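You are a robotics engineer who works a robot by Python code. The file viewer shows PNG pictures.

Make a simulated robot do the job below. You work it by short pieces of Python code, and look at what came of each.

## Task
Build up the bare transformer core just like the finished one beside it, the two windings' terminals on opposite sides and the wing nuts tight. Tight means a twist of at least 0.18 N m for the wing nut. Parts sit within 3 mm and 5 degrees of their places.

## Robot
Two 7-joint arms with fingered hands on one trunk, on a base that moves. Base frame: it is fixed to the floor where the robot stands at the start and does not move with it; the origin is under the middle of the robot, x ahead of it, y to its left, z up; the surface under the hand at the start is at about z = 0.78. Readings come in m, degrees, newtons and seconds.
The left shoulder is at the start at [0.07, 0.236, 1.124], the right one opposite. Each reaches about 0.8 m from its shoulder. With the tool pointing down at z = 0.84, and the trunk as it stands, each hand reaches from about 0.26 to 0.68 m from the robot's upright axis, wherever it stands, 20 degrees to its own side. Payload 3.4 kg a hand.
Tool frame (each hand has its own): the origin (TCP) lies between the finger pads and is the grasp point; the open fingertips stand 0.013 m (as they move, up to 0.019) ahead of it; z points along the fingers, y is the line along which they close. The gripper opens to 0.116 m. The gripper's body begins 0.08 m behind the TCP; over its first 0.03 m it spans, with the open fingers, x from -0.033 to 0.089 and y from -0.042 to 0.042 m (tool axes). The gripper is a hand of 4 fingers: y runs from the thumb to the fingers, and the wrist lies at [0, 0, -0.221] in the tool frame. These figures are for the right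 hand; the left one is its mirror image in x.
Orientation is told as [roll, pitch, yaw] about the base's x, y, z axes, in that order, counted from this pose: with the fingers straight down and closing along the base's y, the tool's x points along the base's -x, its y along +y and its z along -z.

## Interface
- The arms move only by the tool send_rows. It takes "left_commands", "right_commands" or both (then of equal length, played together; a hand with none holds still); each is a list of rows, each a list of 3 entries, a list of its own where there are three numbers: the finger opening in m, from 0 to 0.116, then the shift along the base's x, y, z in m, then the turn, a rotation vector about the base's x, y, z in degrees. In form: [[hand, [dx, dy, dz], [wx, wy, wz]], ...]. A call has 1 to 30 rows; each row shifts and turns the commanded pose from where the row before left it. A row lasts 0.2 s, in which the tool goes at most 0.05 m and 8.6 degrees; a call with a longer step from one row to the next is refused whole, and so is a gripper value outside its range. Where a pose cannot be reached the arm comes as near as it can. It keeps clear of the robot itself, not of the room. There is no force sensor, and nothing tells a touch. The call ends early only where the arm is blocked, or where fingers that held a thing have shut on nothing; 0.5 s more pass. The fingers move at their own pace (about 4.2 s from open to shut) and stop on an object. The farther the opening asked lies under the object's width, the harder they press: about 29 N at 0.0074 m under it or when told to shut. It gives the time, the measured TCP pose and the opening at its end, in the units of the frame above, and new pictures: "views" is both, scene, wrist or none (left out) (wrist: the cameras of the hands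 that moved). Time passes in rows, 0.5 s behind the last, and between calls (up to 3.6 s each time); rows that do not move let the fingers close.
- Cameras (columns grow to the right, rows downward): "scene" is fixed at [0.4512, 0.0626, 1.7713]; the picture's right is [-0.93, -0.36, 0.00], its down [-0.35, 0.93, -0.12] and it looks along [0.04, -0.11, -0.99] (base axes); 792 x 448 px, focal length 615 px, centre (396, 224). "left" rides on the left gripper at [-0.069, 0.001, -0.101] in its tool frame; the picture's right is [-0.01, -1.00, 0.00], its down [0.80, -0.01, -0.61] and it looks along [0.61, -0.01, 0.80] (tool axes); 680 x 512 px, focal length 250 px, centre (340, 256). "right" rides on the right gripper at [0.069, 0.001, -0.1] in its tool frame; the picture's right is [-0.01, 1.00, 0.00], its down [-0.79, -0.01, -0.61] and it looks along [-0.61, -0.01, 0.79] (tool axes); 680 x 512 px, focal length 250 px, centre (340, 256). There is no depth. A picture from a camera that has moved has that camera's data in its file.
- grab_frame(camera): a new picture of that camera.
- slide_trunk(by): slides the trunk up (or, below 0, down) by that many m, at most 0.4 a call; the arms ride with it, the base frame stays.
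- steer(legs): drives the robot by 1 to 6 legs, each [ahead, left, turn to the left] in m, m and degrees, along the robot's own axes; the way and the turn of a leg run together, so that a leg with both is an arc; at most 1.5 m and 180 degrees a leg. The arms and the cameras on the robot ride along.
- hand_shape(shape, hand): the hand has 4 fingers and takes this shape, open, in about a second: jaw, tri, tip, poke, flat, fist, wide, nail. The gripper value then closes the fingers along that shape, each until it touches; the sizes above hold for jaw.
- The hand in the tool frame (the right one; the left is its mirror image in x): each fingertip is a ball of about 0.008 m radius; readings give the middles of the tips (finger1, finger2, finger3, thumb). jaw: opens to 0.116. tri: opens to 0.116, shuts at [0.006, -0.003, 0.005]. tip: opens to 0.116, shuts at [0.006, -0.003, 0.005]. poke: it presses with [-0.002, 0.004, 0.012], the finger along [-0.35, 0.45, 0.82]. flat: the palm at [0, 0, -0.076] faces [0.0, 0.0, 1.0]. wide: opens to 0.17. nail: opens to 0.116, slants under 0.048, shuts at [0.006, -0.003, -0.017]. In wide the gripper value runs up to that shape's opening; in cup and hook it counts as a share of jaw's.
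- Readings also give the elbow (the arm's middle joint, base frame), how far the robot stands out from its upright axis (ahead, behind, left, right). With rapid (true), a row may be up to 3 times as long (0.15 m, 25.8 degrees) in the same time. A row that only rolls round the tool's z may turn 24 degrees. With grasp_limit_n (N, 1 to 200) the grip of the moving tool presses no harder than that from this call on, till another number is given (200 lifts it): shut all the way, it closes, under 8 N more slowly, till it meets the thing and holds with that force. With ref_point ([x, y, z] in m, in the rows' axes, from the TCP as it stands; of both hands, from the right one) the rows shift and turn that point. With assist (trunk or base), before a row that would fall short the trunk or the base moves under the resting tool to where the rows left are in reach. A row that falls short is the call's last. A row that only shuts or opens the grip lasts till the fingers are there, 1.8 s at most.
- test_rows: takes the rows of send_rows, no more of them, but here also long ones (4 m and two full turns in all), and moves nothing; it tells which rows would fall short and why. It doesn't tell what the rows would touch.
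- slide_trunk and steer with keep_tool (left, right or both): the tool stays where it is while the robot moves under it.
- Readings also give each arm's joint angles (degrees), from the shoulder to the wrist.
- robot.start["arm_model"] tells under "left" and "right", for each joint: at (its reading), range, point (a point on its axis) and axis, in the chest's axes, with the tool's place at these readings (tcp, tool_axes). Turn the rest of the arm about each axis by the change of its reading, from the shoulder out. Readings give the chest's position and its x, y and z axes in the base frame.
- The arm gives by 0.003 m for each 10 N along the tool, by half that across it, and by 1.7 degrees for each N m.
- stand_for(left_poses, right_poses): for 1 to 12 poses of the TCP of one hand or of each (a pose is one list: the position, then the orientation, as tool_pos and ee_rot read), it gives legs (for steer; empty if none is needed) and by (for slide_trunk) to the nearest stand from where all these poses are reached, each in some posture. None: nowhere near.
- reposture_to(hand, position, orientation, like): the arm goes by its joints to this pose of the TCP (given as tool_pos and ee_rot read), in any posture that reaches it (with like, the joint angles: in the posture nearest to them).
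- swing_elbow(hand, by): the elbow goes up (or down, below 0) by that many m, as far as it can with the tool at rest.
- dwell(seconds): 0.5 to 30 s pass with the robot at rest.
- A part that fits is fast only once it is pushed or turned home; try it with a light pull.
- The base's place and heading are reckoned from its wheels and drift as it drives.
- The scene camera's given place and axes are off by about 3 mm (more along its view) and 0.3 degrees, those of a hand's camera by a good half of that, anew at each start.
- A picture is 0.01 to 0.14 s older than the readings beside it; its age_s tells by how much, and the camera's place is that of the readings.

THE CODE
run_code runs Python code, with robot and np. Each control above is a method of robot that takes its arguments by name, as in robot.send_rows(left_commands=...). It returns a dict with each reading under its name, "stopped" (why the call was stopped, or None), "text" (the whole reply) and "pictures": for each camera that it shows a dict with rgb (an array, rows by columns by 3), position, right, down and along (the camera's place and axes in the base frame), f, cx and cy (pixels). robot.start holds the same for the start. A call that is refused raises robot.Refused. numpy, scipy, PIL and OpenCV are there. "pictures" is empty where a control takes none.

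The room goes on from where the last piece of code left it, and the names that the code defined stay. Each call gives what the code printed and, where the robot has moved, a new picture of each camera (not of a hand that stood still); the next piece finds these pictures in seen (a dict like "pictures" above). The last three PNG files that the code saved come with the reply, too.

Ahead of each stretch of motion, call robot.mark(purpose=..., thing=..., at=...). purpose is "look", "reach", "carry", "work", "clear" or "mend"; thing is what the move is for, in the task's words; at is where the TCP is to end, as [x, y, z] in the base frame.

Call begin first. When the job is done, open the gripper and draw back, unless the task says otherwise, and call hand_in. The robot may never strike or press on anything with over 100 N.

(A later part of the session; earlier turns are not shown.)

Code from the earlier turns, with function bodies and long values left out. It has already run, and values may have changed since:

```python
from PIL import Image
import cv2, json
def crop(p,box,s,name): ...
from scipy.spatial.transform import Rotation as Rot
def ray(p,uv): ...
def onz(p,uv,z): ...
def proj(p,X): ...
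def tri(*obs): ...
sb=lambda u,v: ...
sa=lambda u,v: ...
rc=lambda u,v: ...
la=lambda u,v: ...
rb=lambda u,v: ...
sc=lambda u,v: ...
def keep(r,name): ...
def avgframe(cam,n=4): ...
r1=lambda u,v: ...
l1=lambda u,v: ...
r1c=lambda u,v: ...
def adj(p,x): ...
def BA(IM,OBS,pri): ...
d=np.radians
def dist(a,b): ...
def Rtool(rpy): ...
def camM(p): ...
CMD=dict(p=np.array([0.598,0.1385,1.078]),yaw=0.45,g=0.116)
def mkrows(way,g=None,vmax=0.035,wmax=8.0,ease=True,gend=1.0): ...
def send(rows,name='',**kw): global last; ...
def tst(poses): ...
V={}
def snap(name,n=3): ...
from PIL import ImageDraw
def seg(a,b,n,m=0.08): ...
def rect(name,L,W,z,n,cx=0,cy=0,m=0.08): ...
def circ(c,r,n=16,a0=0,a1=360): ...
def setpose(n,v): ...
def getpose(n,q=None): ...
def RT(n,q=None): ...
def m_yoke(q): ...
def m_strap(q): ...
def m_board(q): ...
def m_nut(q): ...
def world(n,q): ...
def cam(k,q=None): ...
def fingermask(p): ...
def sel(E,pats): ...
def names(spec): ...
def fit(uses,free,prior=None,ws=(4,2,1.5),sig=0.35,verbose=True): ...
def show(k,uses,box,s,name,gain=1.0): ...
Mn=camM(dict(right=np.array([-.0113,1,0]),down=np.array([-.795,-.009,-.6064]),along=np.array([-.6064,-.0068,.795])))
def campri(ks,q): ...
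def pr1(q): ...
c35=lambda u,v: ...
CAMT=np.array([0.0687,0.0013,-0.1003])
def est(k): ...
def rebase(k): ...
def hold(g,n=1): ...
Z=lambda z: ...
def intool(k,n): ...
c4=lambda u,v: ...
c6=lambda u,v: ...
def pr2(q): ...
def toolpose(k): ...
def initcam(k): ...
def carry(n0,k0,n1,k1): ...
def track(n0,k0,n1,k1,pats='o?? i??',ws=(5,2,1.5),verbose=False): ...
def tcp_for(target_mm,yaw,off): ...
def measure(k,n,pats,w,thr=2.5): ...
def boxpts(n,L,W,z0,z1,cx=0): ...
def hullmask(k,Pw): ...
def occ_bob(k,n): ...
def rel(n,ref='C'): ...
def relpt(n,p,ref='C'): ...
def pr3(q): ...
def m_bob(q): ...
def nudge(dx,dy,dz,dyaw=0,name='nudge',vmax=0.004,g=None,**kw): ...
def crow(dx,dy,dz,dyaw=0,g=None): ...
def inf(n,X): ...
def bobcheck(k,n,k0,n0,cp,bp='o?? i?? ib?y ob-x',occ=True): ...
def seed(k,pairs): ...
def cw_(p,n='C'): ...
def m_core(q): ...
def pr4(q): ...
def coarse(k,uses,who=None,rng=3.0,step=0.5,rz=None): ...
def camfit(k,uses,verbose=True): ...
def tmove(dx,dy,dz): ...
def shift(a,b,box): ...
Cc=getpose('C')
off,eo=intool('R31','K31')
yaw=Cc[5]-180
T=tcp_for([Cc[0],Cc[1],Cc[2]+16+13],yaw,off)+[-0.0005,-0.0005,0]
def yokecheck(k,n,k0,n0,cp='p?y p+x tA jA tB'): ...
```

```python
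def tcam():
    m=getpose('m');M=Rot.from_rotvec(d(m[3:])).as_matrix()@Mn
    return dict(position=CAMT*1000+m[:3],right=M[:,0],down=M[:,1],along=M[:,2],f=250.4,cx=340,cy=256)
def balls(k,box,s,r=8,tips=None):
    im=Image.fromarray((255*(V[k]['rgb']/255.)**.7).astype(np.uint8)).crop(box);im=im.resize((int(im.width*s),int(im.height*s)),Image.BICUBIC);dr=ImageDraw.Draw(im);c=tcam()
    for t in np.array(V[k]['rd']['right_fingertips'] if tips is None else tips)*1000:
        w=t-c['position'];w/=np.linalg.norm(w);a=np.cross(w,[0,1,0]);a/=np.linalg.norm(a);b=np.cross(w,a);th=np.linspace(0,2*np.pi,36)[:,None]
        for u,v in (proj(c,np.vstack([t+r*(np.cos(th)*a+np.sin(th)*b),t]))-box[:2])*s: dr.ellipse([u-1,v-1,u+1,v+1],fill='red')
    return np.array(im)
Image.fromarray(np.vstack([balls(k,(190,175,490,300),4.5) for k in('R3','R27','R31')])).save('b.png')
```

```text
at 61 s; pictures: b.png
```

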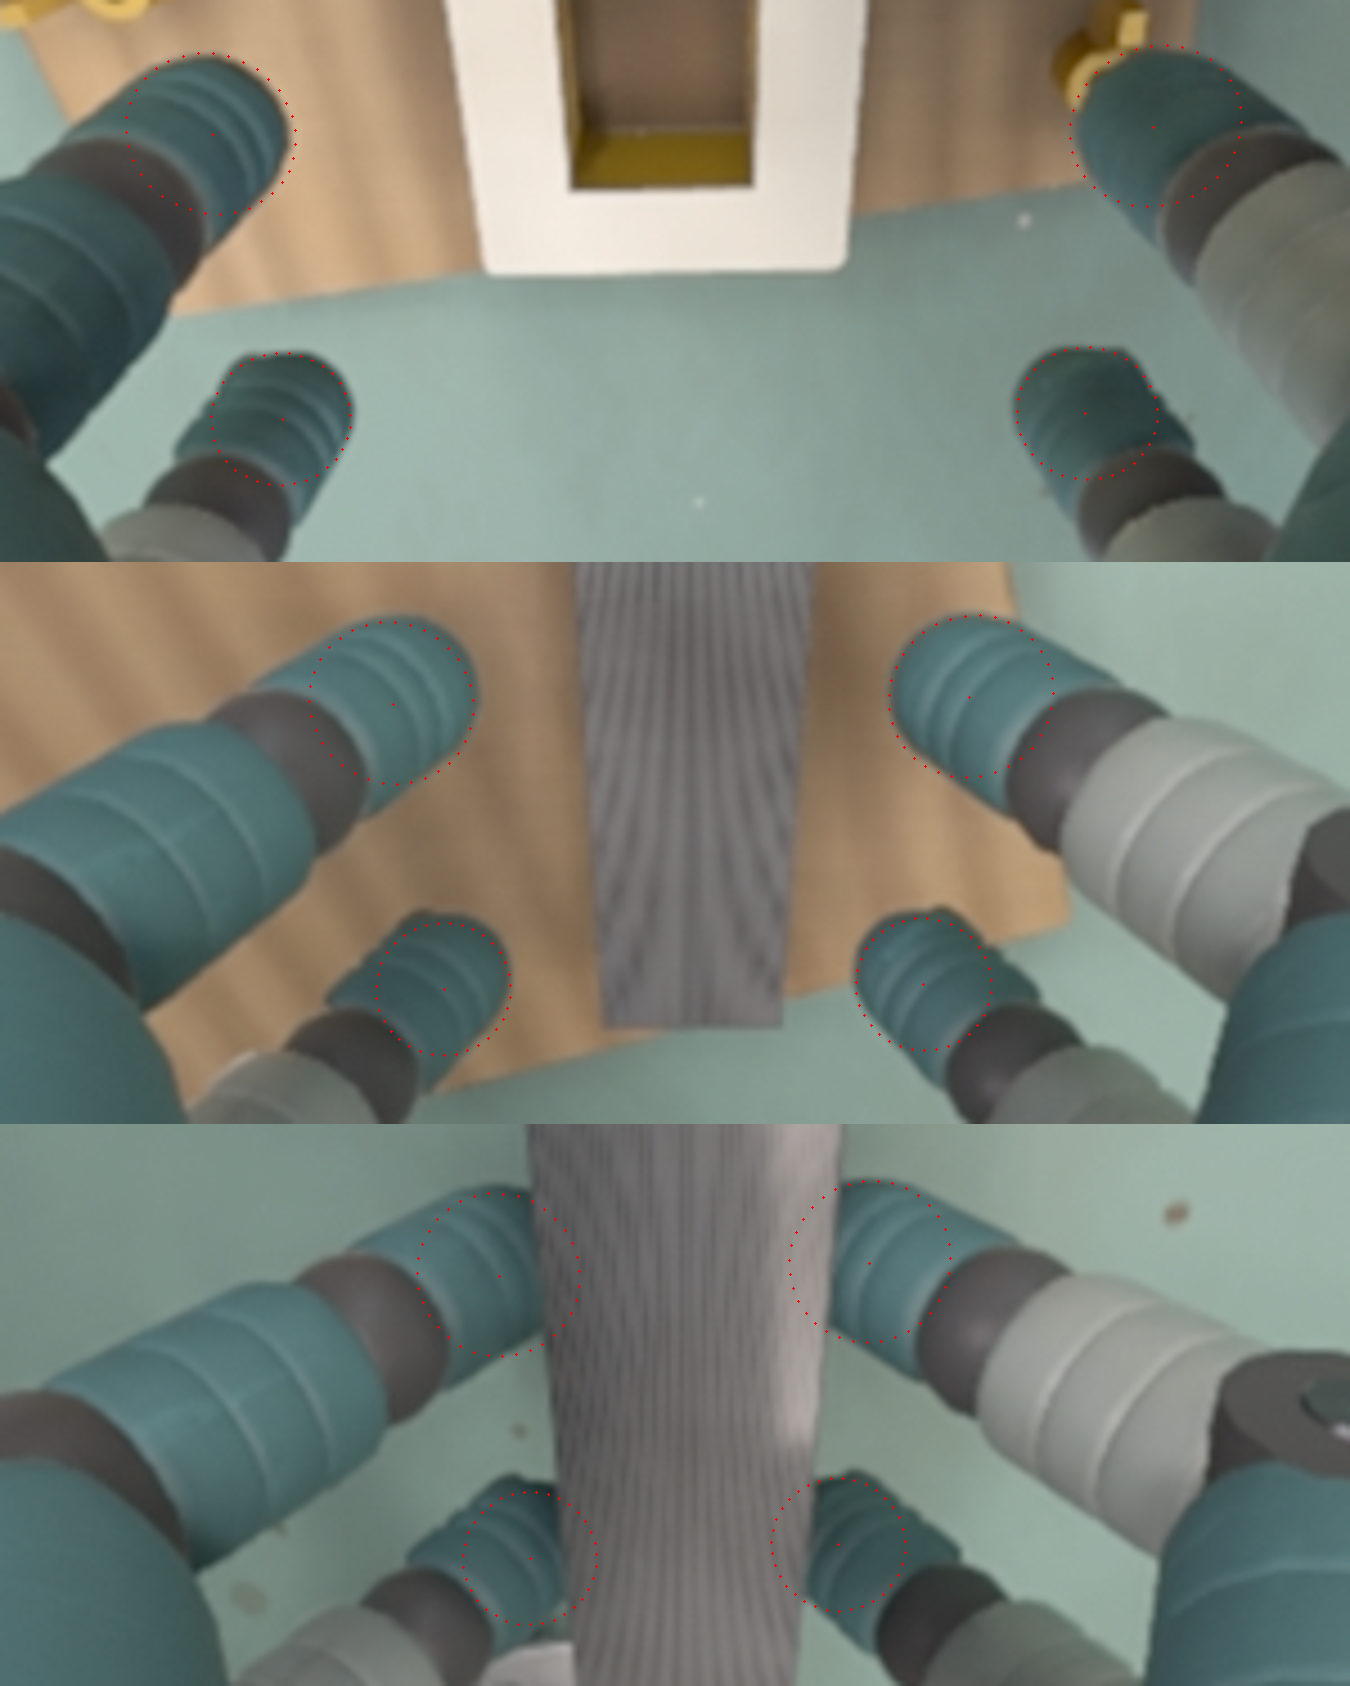

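```python
S_=getpose('S');p0=CMD['p'].copy()
# the strap's present place, from the yoke pictures
setpose('S2_',S_);U=[('R27','S2_','e* h* s+?')];coarse('R27',U,'S2_',rz=1);fit(U+[('R28','S2_','e* h* s+?'),('R30','S2_','e* h* s+?')],'S2_:xyzc',ws=(3,2));S_=getpose('S2_')
robot.mark(purpose='reach',thing='clamp strap',at=[S_[0]/1000,S_[1]/1000,0.800])
send(mkrows([([p0[0],p0[1],0.888],-104),([p0[0]+.012,p0[1]+0.02,0.908],-98),([S_[0]/1000-.005,S_[1]/1000-.018,0.865],-24),([S_[0]/1000,S_[1]/1000,0.828],S_[5])],vmax=0.036),'toS');snap('R35');initcam('R35')
setpose('S35',S_);U=[('R35','S35','*')];coarse('R35',U,'S35',rz=1.5);fit(U,'S35:xyzc',ws=(3,1.5));print(intool('R35','S35'),last['right_fingertips']);show('R35',U,(190,50,490,345),4,'a.png')
```

```text
R27 S2_ n 52 mad 0.45 s++:1.0 s+-:0.7
R28 S2_ n 28 mad 0.93 e+:-2.6 h+:1.5 s+-:-1.5 h-:0.5
R30 S2_ n 52 mad 0.24 
   S2_.x=617.72(0.03) S2_.y=154.79(0.04) S2_.z=791.74(0.05) S2_.c=-20.38(0.04)
toS n 13 stopped None cmd [0.6177 0.1548 0.828 ] -20.38 | meas [0.6192, 0.1551, 0.8297] [-0.2, 0.0, -20.3] open 0.0402 j [81.1, 37.0, -93.0, 110.0, 80.4, -84.7, 4.3] t 65.2
R35 cam in cmd frame [ 0.0667  0.0023 -0.1019] [-0.0066  1.      0.0034 -0.796  -0.0031 -0.6054 -0.6053 -0.0067  0.796 ]
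R35 S35 n 66 mad 0.08 
   S35.x=619.00(0.04) S35.y=152.49(0.04) S35.z=790.70(0.11) S35.c=-20.32(0.04)
(array([-0.1869, -2.57  , 38.8122]), array([ 0.1985, -0.0823, -0.2093])) [[0.0195, 0.0272, 0.0036], [-0.0186, 0.0288, 0.0039], [-0.0195, -0.0285, 0.0036], [0.0187, -0.0276, 0.0046]]
at 65 s; pictures: scene, right, a.png
```

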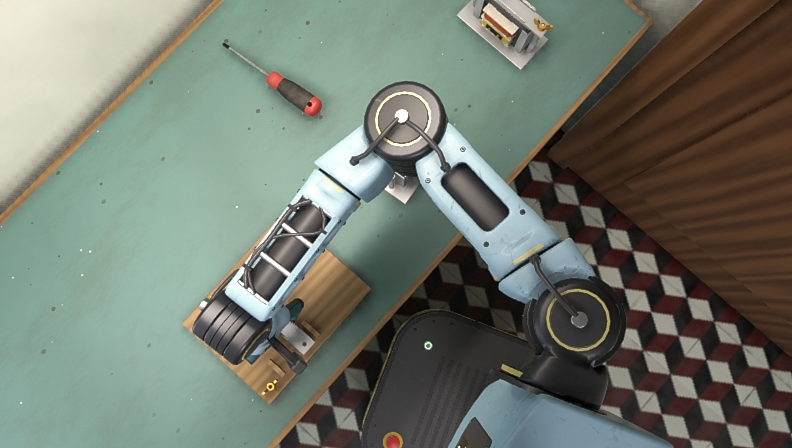

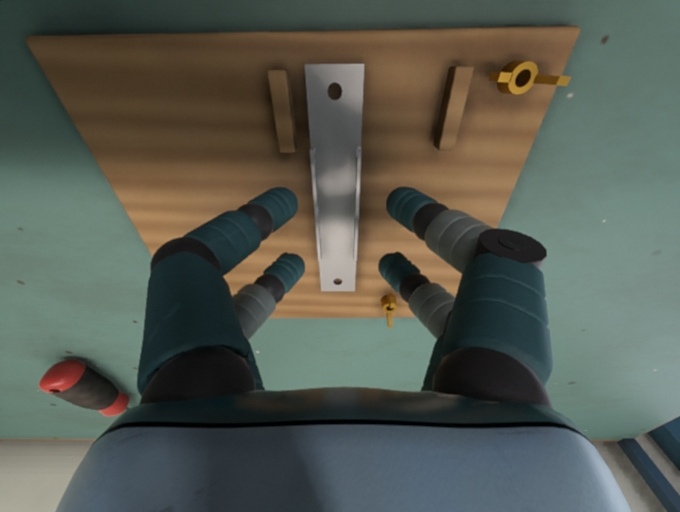

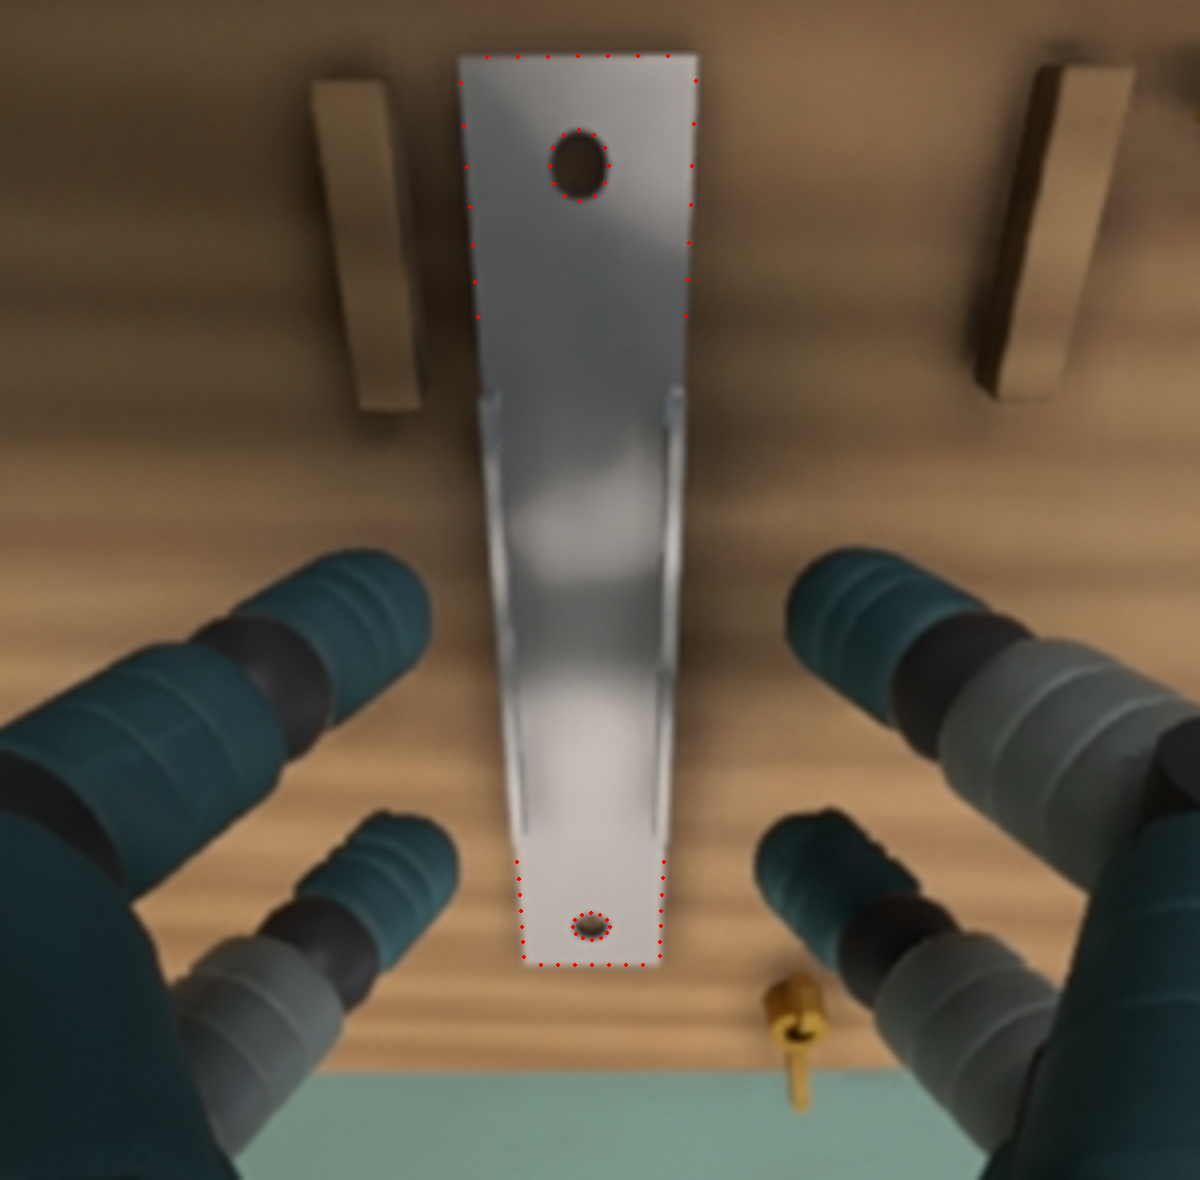

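```python
send(mkrows([(tmove(-0.2,-2.8,28.2),-20.55)],g=0.035,vmax=0.012),'downS');snap('R36');initcam('R36');setpose('S36',getpose('S35'))
U=[('R36','S36','*')];coarse('R36',U,'S36',rz=2);fit(U,'S36:xyzc',ws=(3,1.5));print(intool('R36','S36'),last['right_fingertips'])
zz=intool('R36','S36')[0][2]
if zz>11.6:
    send([[0.035,[0,0,-(zz-10.7)/1000],[0,0,0]]],'downS2')
send(hold(0.016,2),'gripS');snap('R37');track('S36','R36','S37','R37',pats='*');print(last['right_fingertips'])
robot.mark(purpose='carry',thing='clamp strap',at=[0.513,-0.170,0.878])
send(mkrows([(tmove(0,0,-14),CMD['yaw'])],vmax=0.007),'liftS');snap('R38');track('S37','R37','S38','R38',pats='*',verbose=True);print(last['right_fingertips'])
show('R38',[('R38','S38','*')],(190,60,490,345),4,'b.png')
```

```text
downS n 4 stopped None cmd [0.6169 0.1521 0.7998] -20.55 | meas [0.6173, 0.1537, 0.8017] [-0.1, -0.1, -20.3] open 0.0357 j [78.3, 37.2, -94.8, 109.1, 77.0, -81.9, 4.0] t 66.3
R36 cam in cmd frame [ 0.068   0.0013 -0.1019] [-0.0067  1.     -0.0015 -0.7948 -0.0062 -0.6068 -0.6068 -0.0029  0.7949]
R36 S36 n 66 mad 0.10 
   S36.x=618.90(0.03) S36.y=152.66(0.03) S36.z=790.33(0.08) S36.c=-20.51(0.03)
(array([-0.9171,  0.7249, 11.0932]), array([-0.0834,  0.0235, -0.2198])) [[0.0188, 0.0245, 0.0043], [-0.0188, 0.0258, 0.0056], [-0.0188, -0.0245, 0.0048], [0.0187, -0.0261, 0.004]]
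gripS n 2 stopped None cmd [0.6169 0.1521 0.7998] -20.55 | meas [0.6164, 0.1536, 0.8007] [-0.1, -0.1, -20.3] open 0.0237 j [78.2, 37.2, -94.9, 109.1, 76.9, -81.8, 4.0] t 67.8
R37 cam in cmd frame [ 0.0689  0.0005 -0.1016] [-0.0056  1.     -0.     -0.7953 -0.0045 -0.6062 -0.6062 -0.0034  0.7953]
S37 in tool [-1.0144  0.9589 10.2842] [-0.7448  0.1588 -0.4052]
[[0.0185, 0.017, 0.0041], [-0.0192, 0.0184, 0.004], [-0.0192, -0.0164, 0.0047], [0.0188, -0.017, 0.0038]]
liftS n 4 stopped None cmd [0.6169 0.1521 0.8138] -20.55 | meas [0.6166, 0.1521, 0.8147] [-0.2, 0.0, -20.3] open 0.0241 j [79.2, 37.7, -93.8, 110.2, 78.2, -83.3, 4.3] t 69.2
R38 cam in cmd frame [ 0.0681  0.0012 -0.1   ] [-0.0051  1.      0.0017 -0.7959 -0.003  -0.6054 -0.6054 -0.0045  0.7959]
R38 S38 n 66 mad 0.10 
   S38.x=618.71(0.03) S38.y=152.61(0.04) S38.z=803.14(0.16) S38.a=-1.01(0.87) S38.b=0.28(0.13) S38.c=-20.63(0.03)
S38 in tool [-1.0028  0.9855 10.273 ] [-0.9091  0.2088 -0.4377]
[[0.0187, 0.0196, 0.0038], [-0.0192, 0.0184, 0.004], [-0.0192, -0.0164, 0.0047], [0.0188, -0.017, 0.0038]]
at 69 s; pictures: scene, right, b.png
```

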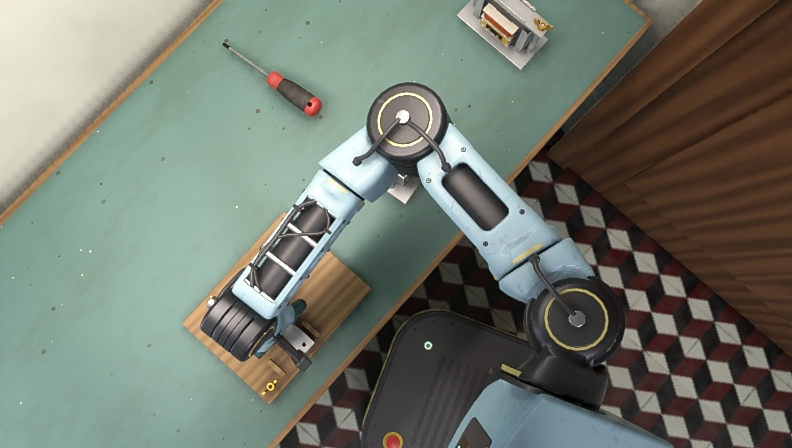

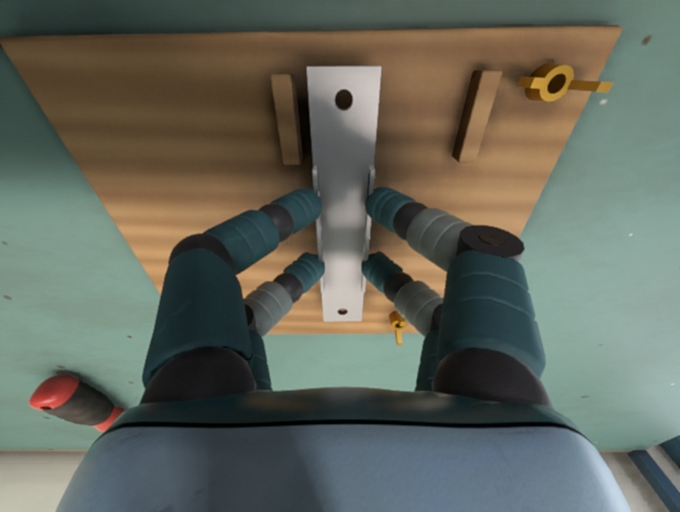

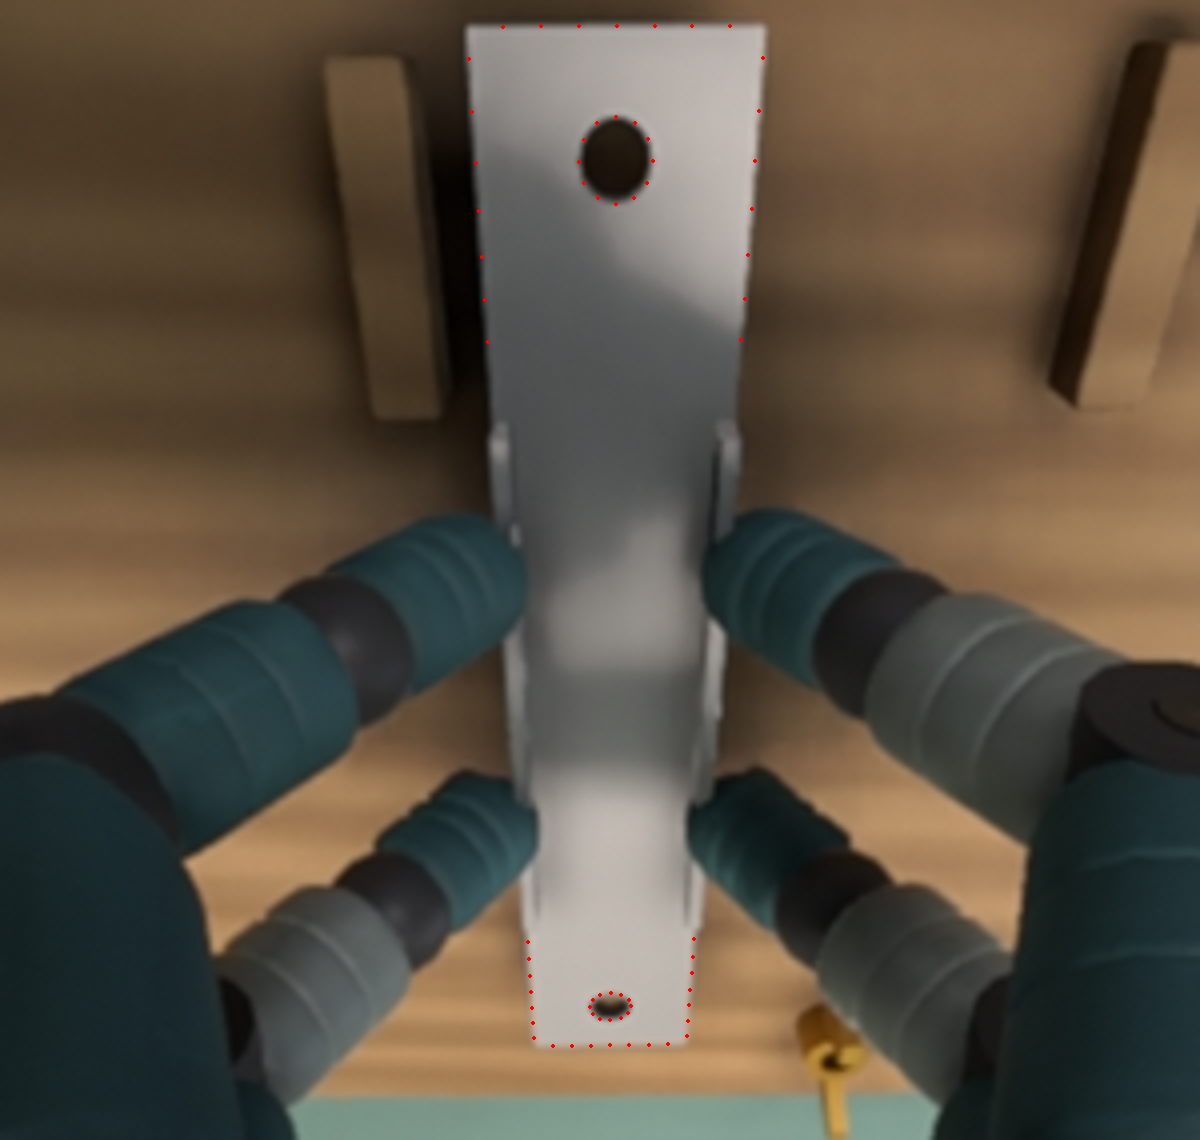

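```python
Cc=getpose('C');off,eo=intool('R38','S38');yaw=Cc[5]-180-eo[2]
T=tcp_for([Cc[0],Cc[1],Cc[2]+29.4+4+4],yaw,off)+[-0.0005,-0.0005,0];print(T,yaw);p0=CMD['p'].copy()
send(mkrows([([p0[0]-.005,p0[1]-0.015,0.845],-25),([0.555,0.0,0.908],-88),([T[0],T[1],0.906],yaw),(T,yaw)],vmax=0.028),'carryS');snap('R39')
def strapcheck(k,n,k0,n0,cp='p?y p+x'):
    track(n0,k0,n,k,pats='*');V[k]['occ']=cv2.dilate((hullmask(k,boxpts(n,140,26,0,-4))|hullmask(k,boxpts('C',63,59,-1,-49))).astype(np.uint8),np.ones((5,5),np.uint8))>0;V[k]['held']=(n,'O26')
    U=[(k,'C',cp),(k,'O26','o?y')]
    camfit(k,U);track(n0,k0,n,k,pats='*',ws=(2,1.5));print('rel',rel(n),'holes',relpt(n,[-60.05,0,-4])-[60.05,0,29.4],relpt(n,[60.05,0,-4])-[-60.05,0,29.4]);show(k,U+[(k,'C','tA tB'),(k,n,'*')],(250,40,440,400),4,'a.png',1.3)
strapcheck('R39','S39','R38','S38')
```

```text
[ 0.5118 -0.1695  0.8949] -104.07008030108965
carryS n 16 stopped None cmd [ 0.5118 -0.1695  0.8949] -104.07 | meas [0.5131, -0.1695, 0.8954] [0.2, -0.1, -103.9] open 0.0238 j [84.7, 107.9, -86.7, 129.6, 90.0, -87.5, 36.0] t 73.8
R39 cam in cmd frame [ 0.0701  0.0007 -0.101 ] [-0.0068  1.      0.0003 -0.7943 -0.0052 -0.6075 -0.6075 -0.0044  0.7943]
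S39 in tool [-1.0104  0.9419 10.4004] [-1.0525  0.0246 -0.3303]
R39 C n 33 mad 0.09 
R39 O26 n 12 mad 0.12 
   R39.x=-0.40(0.26) R39.y=-0.03(0.35) R39.z=-0.54(0.25) R39.a=-0.16(0.09) R39.b=-0.07(0.07) R39.c=0.15(0.07)
S39 in tool [-1.0103  0.9419 10.4005] [-1.0529  0.0245 -0.3303]
rel [  -0.6369   -0.4245   38.365    -1.0476   -0.2453 -179.5665] holes [-0.6568  0.1027  4.7086] [-0.6523 -0.8058  5.2228]
at 74 s; pictures: scene, right, a.png
```

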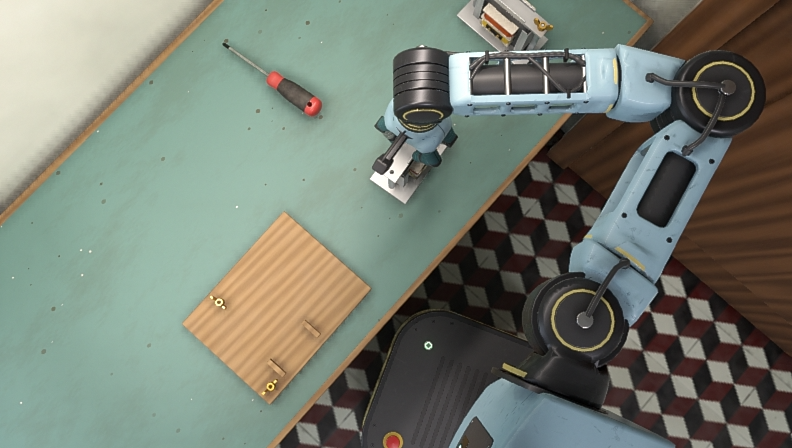

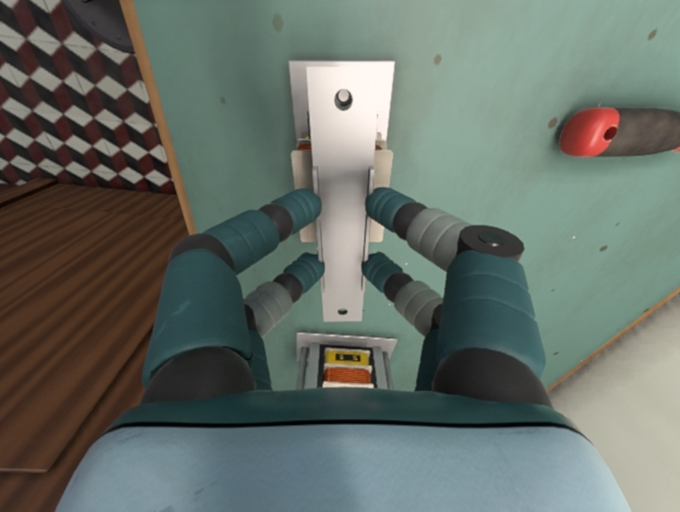

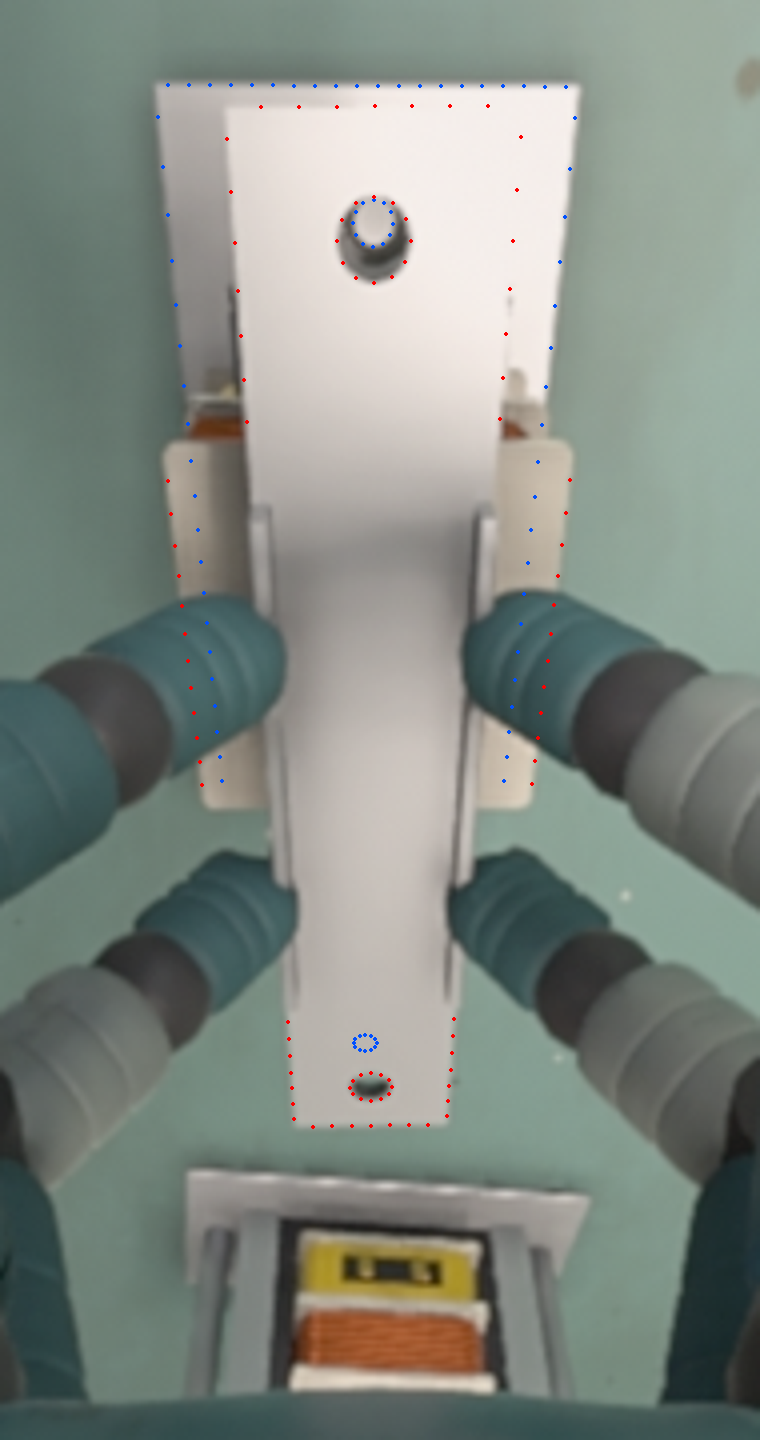

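```python
send([crow(0.65,0.35,-2,-0.43),crow(0,0,-1.5)],'alignS');snap('R40');strapcheck('R40','S40','R39','S39')
a=relpt('S40',[-60.05,0,-4])-[60.05,0,29.4];b=relpt('S40',[60.05,0,-4])-[-60.05,0,29.4];mid=(a+b)/2
if max(np.hypot(*a[:2]),np.hypot(*b[:2]))<1.2:
    send([crow(-0.7*mid[0],-0.7*mid[1],-1,-0.7*np.degrees((a[1]-b[1])/120)),crow(0,0,-2),crow(0,0,-1.5)],'enterS');snap('R41');strapcheck('R41','S41','R40','S40')
```

```text
alignS n 2 stopped None cmd [ 0.5116 -0.1688  0.8914] -104.5 | meas [0.5105, -0.1689, 0.8919] [0.0, -0.1, -104.4] open 0.0238 j [84.3, 108.0, -87.2, 129.7, 89.6, -86.8, 36.6] t 74.7
R40 cam in cmd frame [ 0.0686  0.0011 -0.1009] [-0.0082  1.      0.0009 -0.795  -0.006  -0.6066 -0.6066 -0.0057  0.795 ]
S40 in tool [-1.0183  0.9448 10.4099] [-1.0628  0.0366 -0.3349]
R40 C n 32 mad 0.08 
R40 O26 n 10 mad 0.05 
   R40.x=-1.20(0.26) R40.y=0.76(0.35) R40.z=-1.11(0.25) R40.a=0.01(0.09) R40.b=-0.04(0.07) R40.c=0.16(0.07)
S40 in tool [-1.0182  0.9448 10.4098] [-1.0627  0.0367 -0.3349]
rel [ -0.4452   0.7557  33.9116  -1.1686  -0.0119 179.9375] holes [-0.446   0.7718  0.5   ] [-0.4459  0.9028  0.5248]
enterS n 3 stopped None cmd [ 0.5123 -0.1686  0.8869] -104.46 | meas [0.5119, -0.1673, 0.8876] [0.0, -0.1, -104.4] open 0.0238 j [83.9, 107.7, -87.6, 129.6, 89.1, -86.1, 36.8] t 75.6
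R41 cam in cmd frame [ 0.0698  0.0005 -0.1012] [-0.0061  1.     -0.0009 -0.7946 -0.0054 -0.6071 -0.6071 -0.0029  0.7946]
S41 in tool [-0.9265  0.9374 10.2913] [-1.1618  0.1162 -0.327 ]
R41 C n 17 mad 0.11 
R41 O26 n 12 mad 0.14 
   R41.x=-0.45(0.27) R41.y=0.41(0.35) R41.z=-0.45(0.24) R41.a=-0.04(0.10) R41.b=-0.03(0.08) R41.c=0.09(0.08)
S41 in tool [-0.9266  0.9374 10.2917] [-1.1689  0.1159 -0.3268]
rel [   0.7734   -0.309    30.5887   -1.1718   -0.0153 -179.9577] holes [ 0.7723 -0.1829 -2.8266] [ 0.7723 -0.2716 -2.7944]
at 76 s; pictures: scene, right, a.png
```

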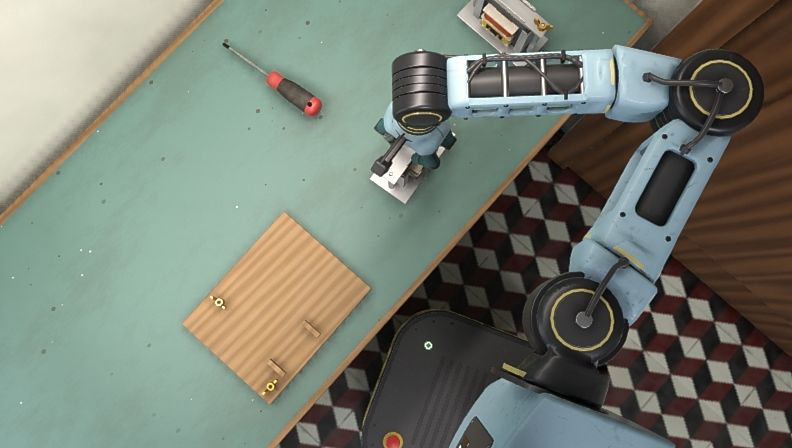

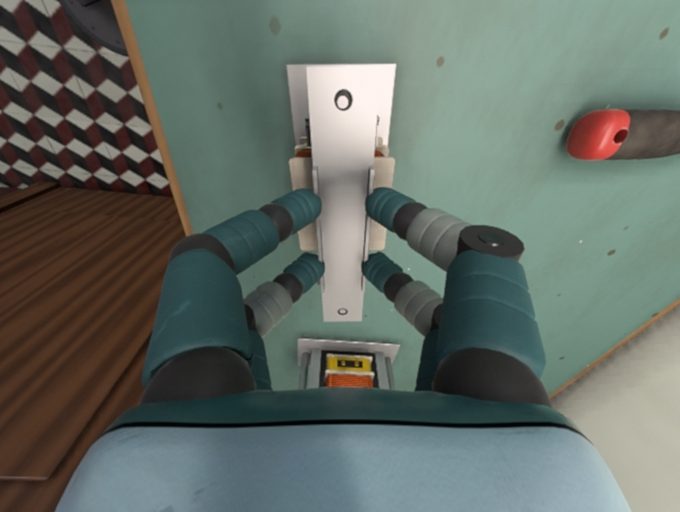

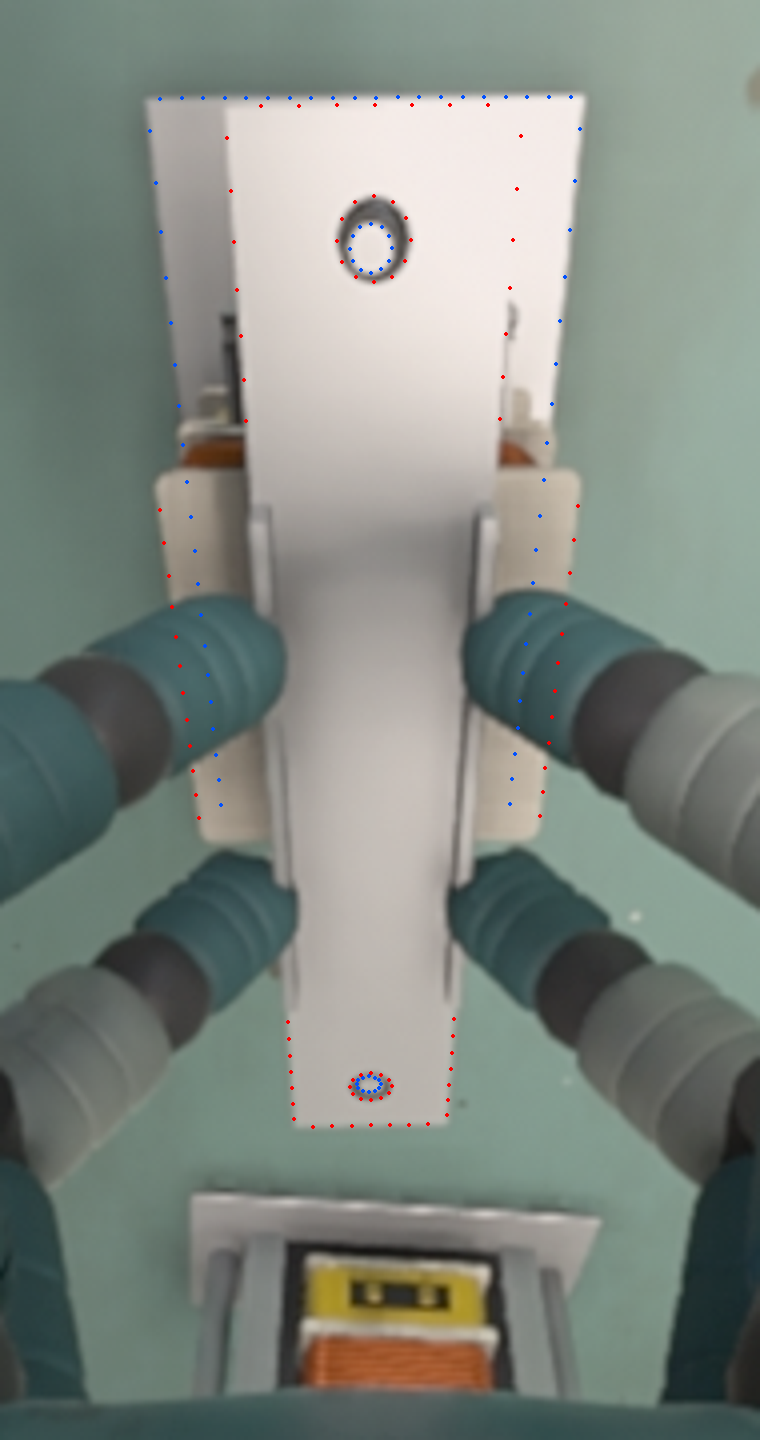

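```python
send([crow(-0.6,0.2,-2),crow(0,0,-3.5),crow(0,0,-3),crow(0,0,-2)],'seatS');snap('R42');strapcheck('R42','S42','R41','S41')
if rel('S42')[2]<21.8:
    robot.mark(purpose='clear',thing='clamp strap',at=[0.512,-0.169,0.91])
    send(hold(0.038,1),'openS');snap('R43');strapcheck('R43','S43','R42','S42')
def tile(items,name,gain=1.3,cols=3,size=440):
    ims=[]
    for k,(u,v),h in items:
        im=Image.fromarray((255*(V[k]['rgb']/255.)**(1/gain)).astype(np.uint8)).crop((int(u-h),int(v-h),int(u-h)+2*h,int(v-h)+2*h)).resize((size,size),Image.BICUBIC);ImageDraw.Draw(im).text((4,4),k,fill='red');ims.append(np.array(im))
    while len(ims)%cols: ims.append(ims[0]*0)
    Image.fromarray(np.vstack([np.hstack(ims[i:i+cols]) for i in range(0,len(ims),cols)])).save(name)
tile([(k,proj(cam(k),getpose('N1')[:3]),h) for k,h in[('R35',55),('R36',70),('R38',60),('R15',35),('R20',40),('R3',25)]],'b.png')
tile([(k,proj(cam(k),getpose('N2')[:3]),h) for k,h in[('R3',30),('R4',45),('R5',45),('R6',15),('R36',25),('L1',20)]],'c.png')
```

```text
seatS n 4 stopped None cmd [ 0.5119 -0.1692  0.8764] -104.46 | meas [0.5137, -0.1676, 0.8779] [0.1, -0.1, -104.4] open 0.024 j [82.8, 107.5, -88.7, 129.5, 87.9, -84.1, 37.0] t 76.7
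R42 cam in cmd frame [ 0.0691  0.0003 -0.1014] [-0.0095  1.     -0.0014 -0.7943 -0.0084 -0.6075 -0.6075 -0.0047  0.7943]
S42 in tool [-0.4847  0.9662  9.7377] [-0.5443 -0.0879 -0.3399]
R42 C n 17 mad 0.08 
R42 O26 n 12 mad 0.11 
   R42.x=0.23(0.26) R42.y=1.11(0.33) R42.z=-0.26(0.23) R42.a=0.08(0.10) R42.b=-0.08(0.08) R42.c=0.26(0.07)
S42 in tool [-0.4845  0.9688  9.7224] [-0.5594 -0.0742 -0.3425]
rel [  0.9993  -0.459   20.9328  -0.5154  -0.1102 179.9925] holes [  0.9915  -0.4308 -12.5826] [  0.9917  -0.4151 -12.3515]
openS n 1 stopped None cmd [ 0.5119 -0.1692  0.8764] -104.46 | meas [0.5132, -0.1685, 0.8769] [0.0, -0.1, -104.4] open 0.0393 j [82.7, 107.5, -88.9, 129.5, 87.9, -84.0, 36.9] t 77.8
R43 cam in cmd frame [ 0.0711  0.0001 -0.1006] [-0.0072  1.     -0.0011 -0.7943 -0.0064 -0.6075 -0.6075 -0.0034  0.7943]
S43 in tool [-0.4894  1.5942  8.4613] [-0.2592  0.1165 -0.3557]
R43 C n 18 mad 0.05 
R43 O26 n 15 mad 0.11 
   R43.x=-0.52(0.25) R43.y=0.01(0.33) R43.z=-0.65(0.21) R43.a=-0.13(0.10) R43.b=-0.01(0.07) R43.c=0.16(0.07)
S43 in tool [-0.4952  1.5919  8.4534] [-0.1879  0.1309 -0.3531]
rel [   1.3435   -0.4156   21.2786   -0.17     -0.1239 -179.9816] holes [  1.3347  -0.3845 -12.2511] [  1.335   -0.423  -11.9915]
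at 78 s; pictures: scene, right, a.png, b.png, c.png
```

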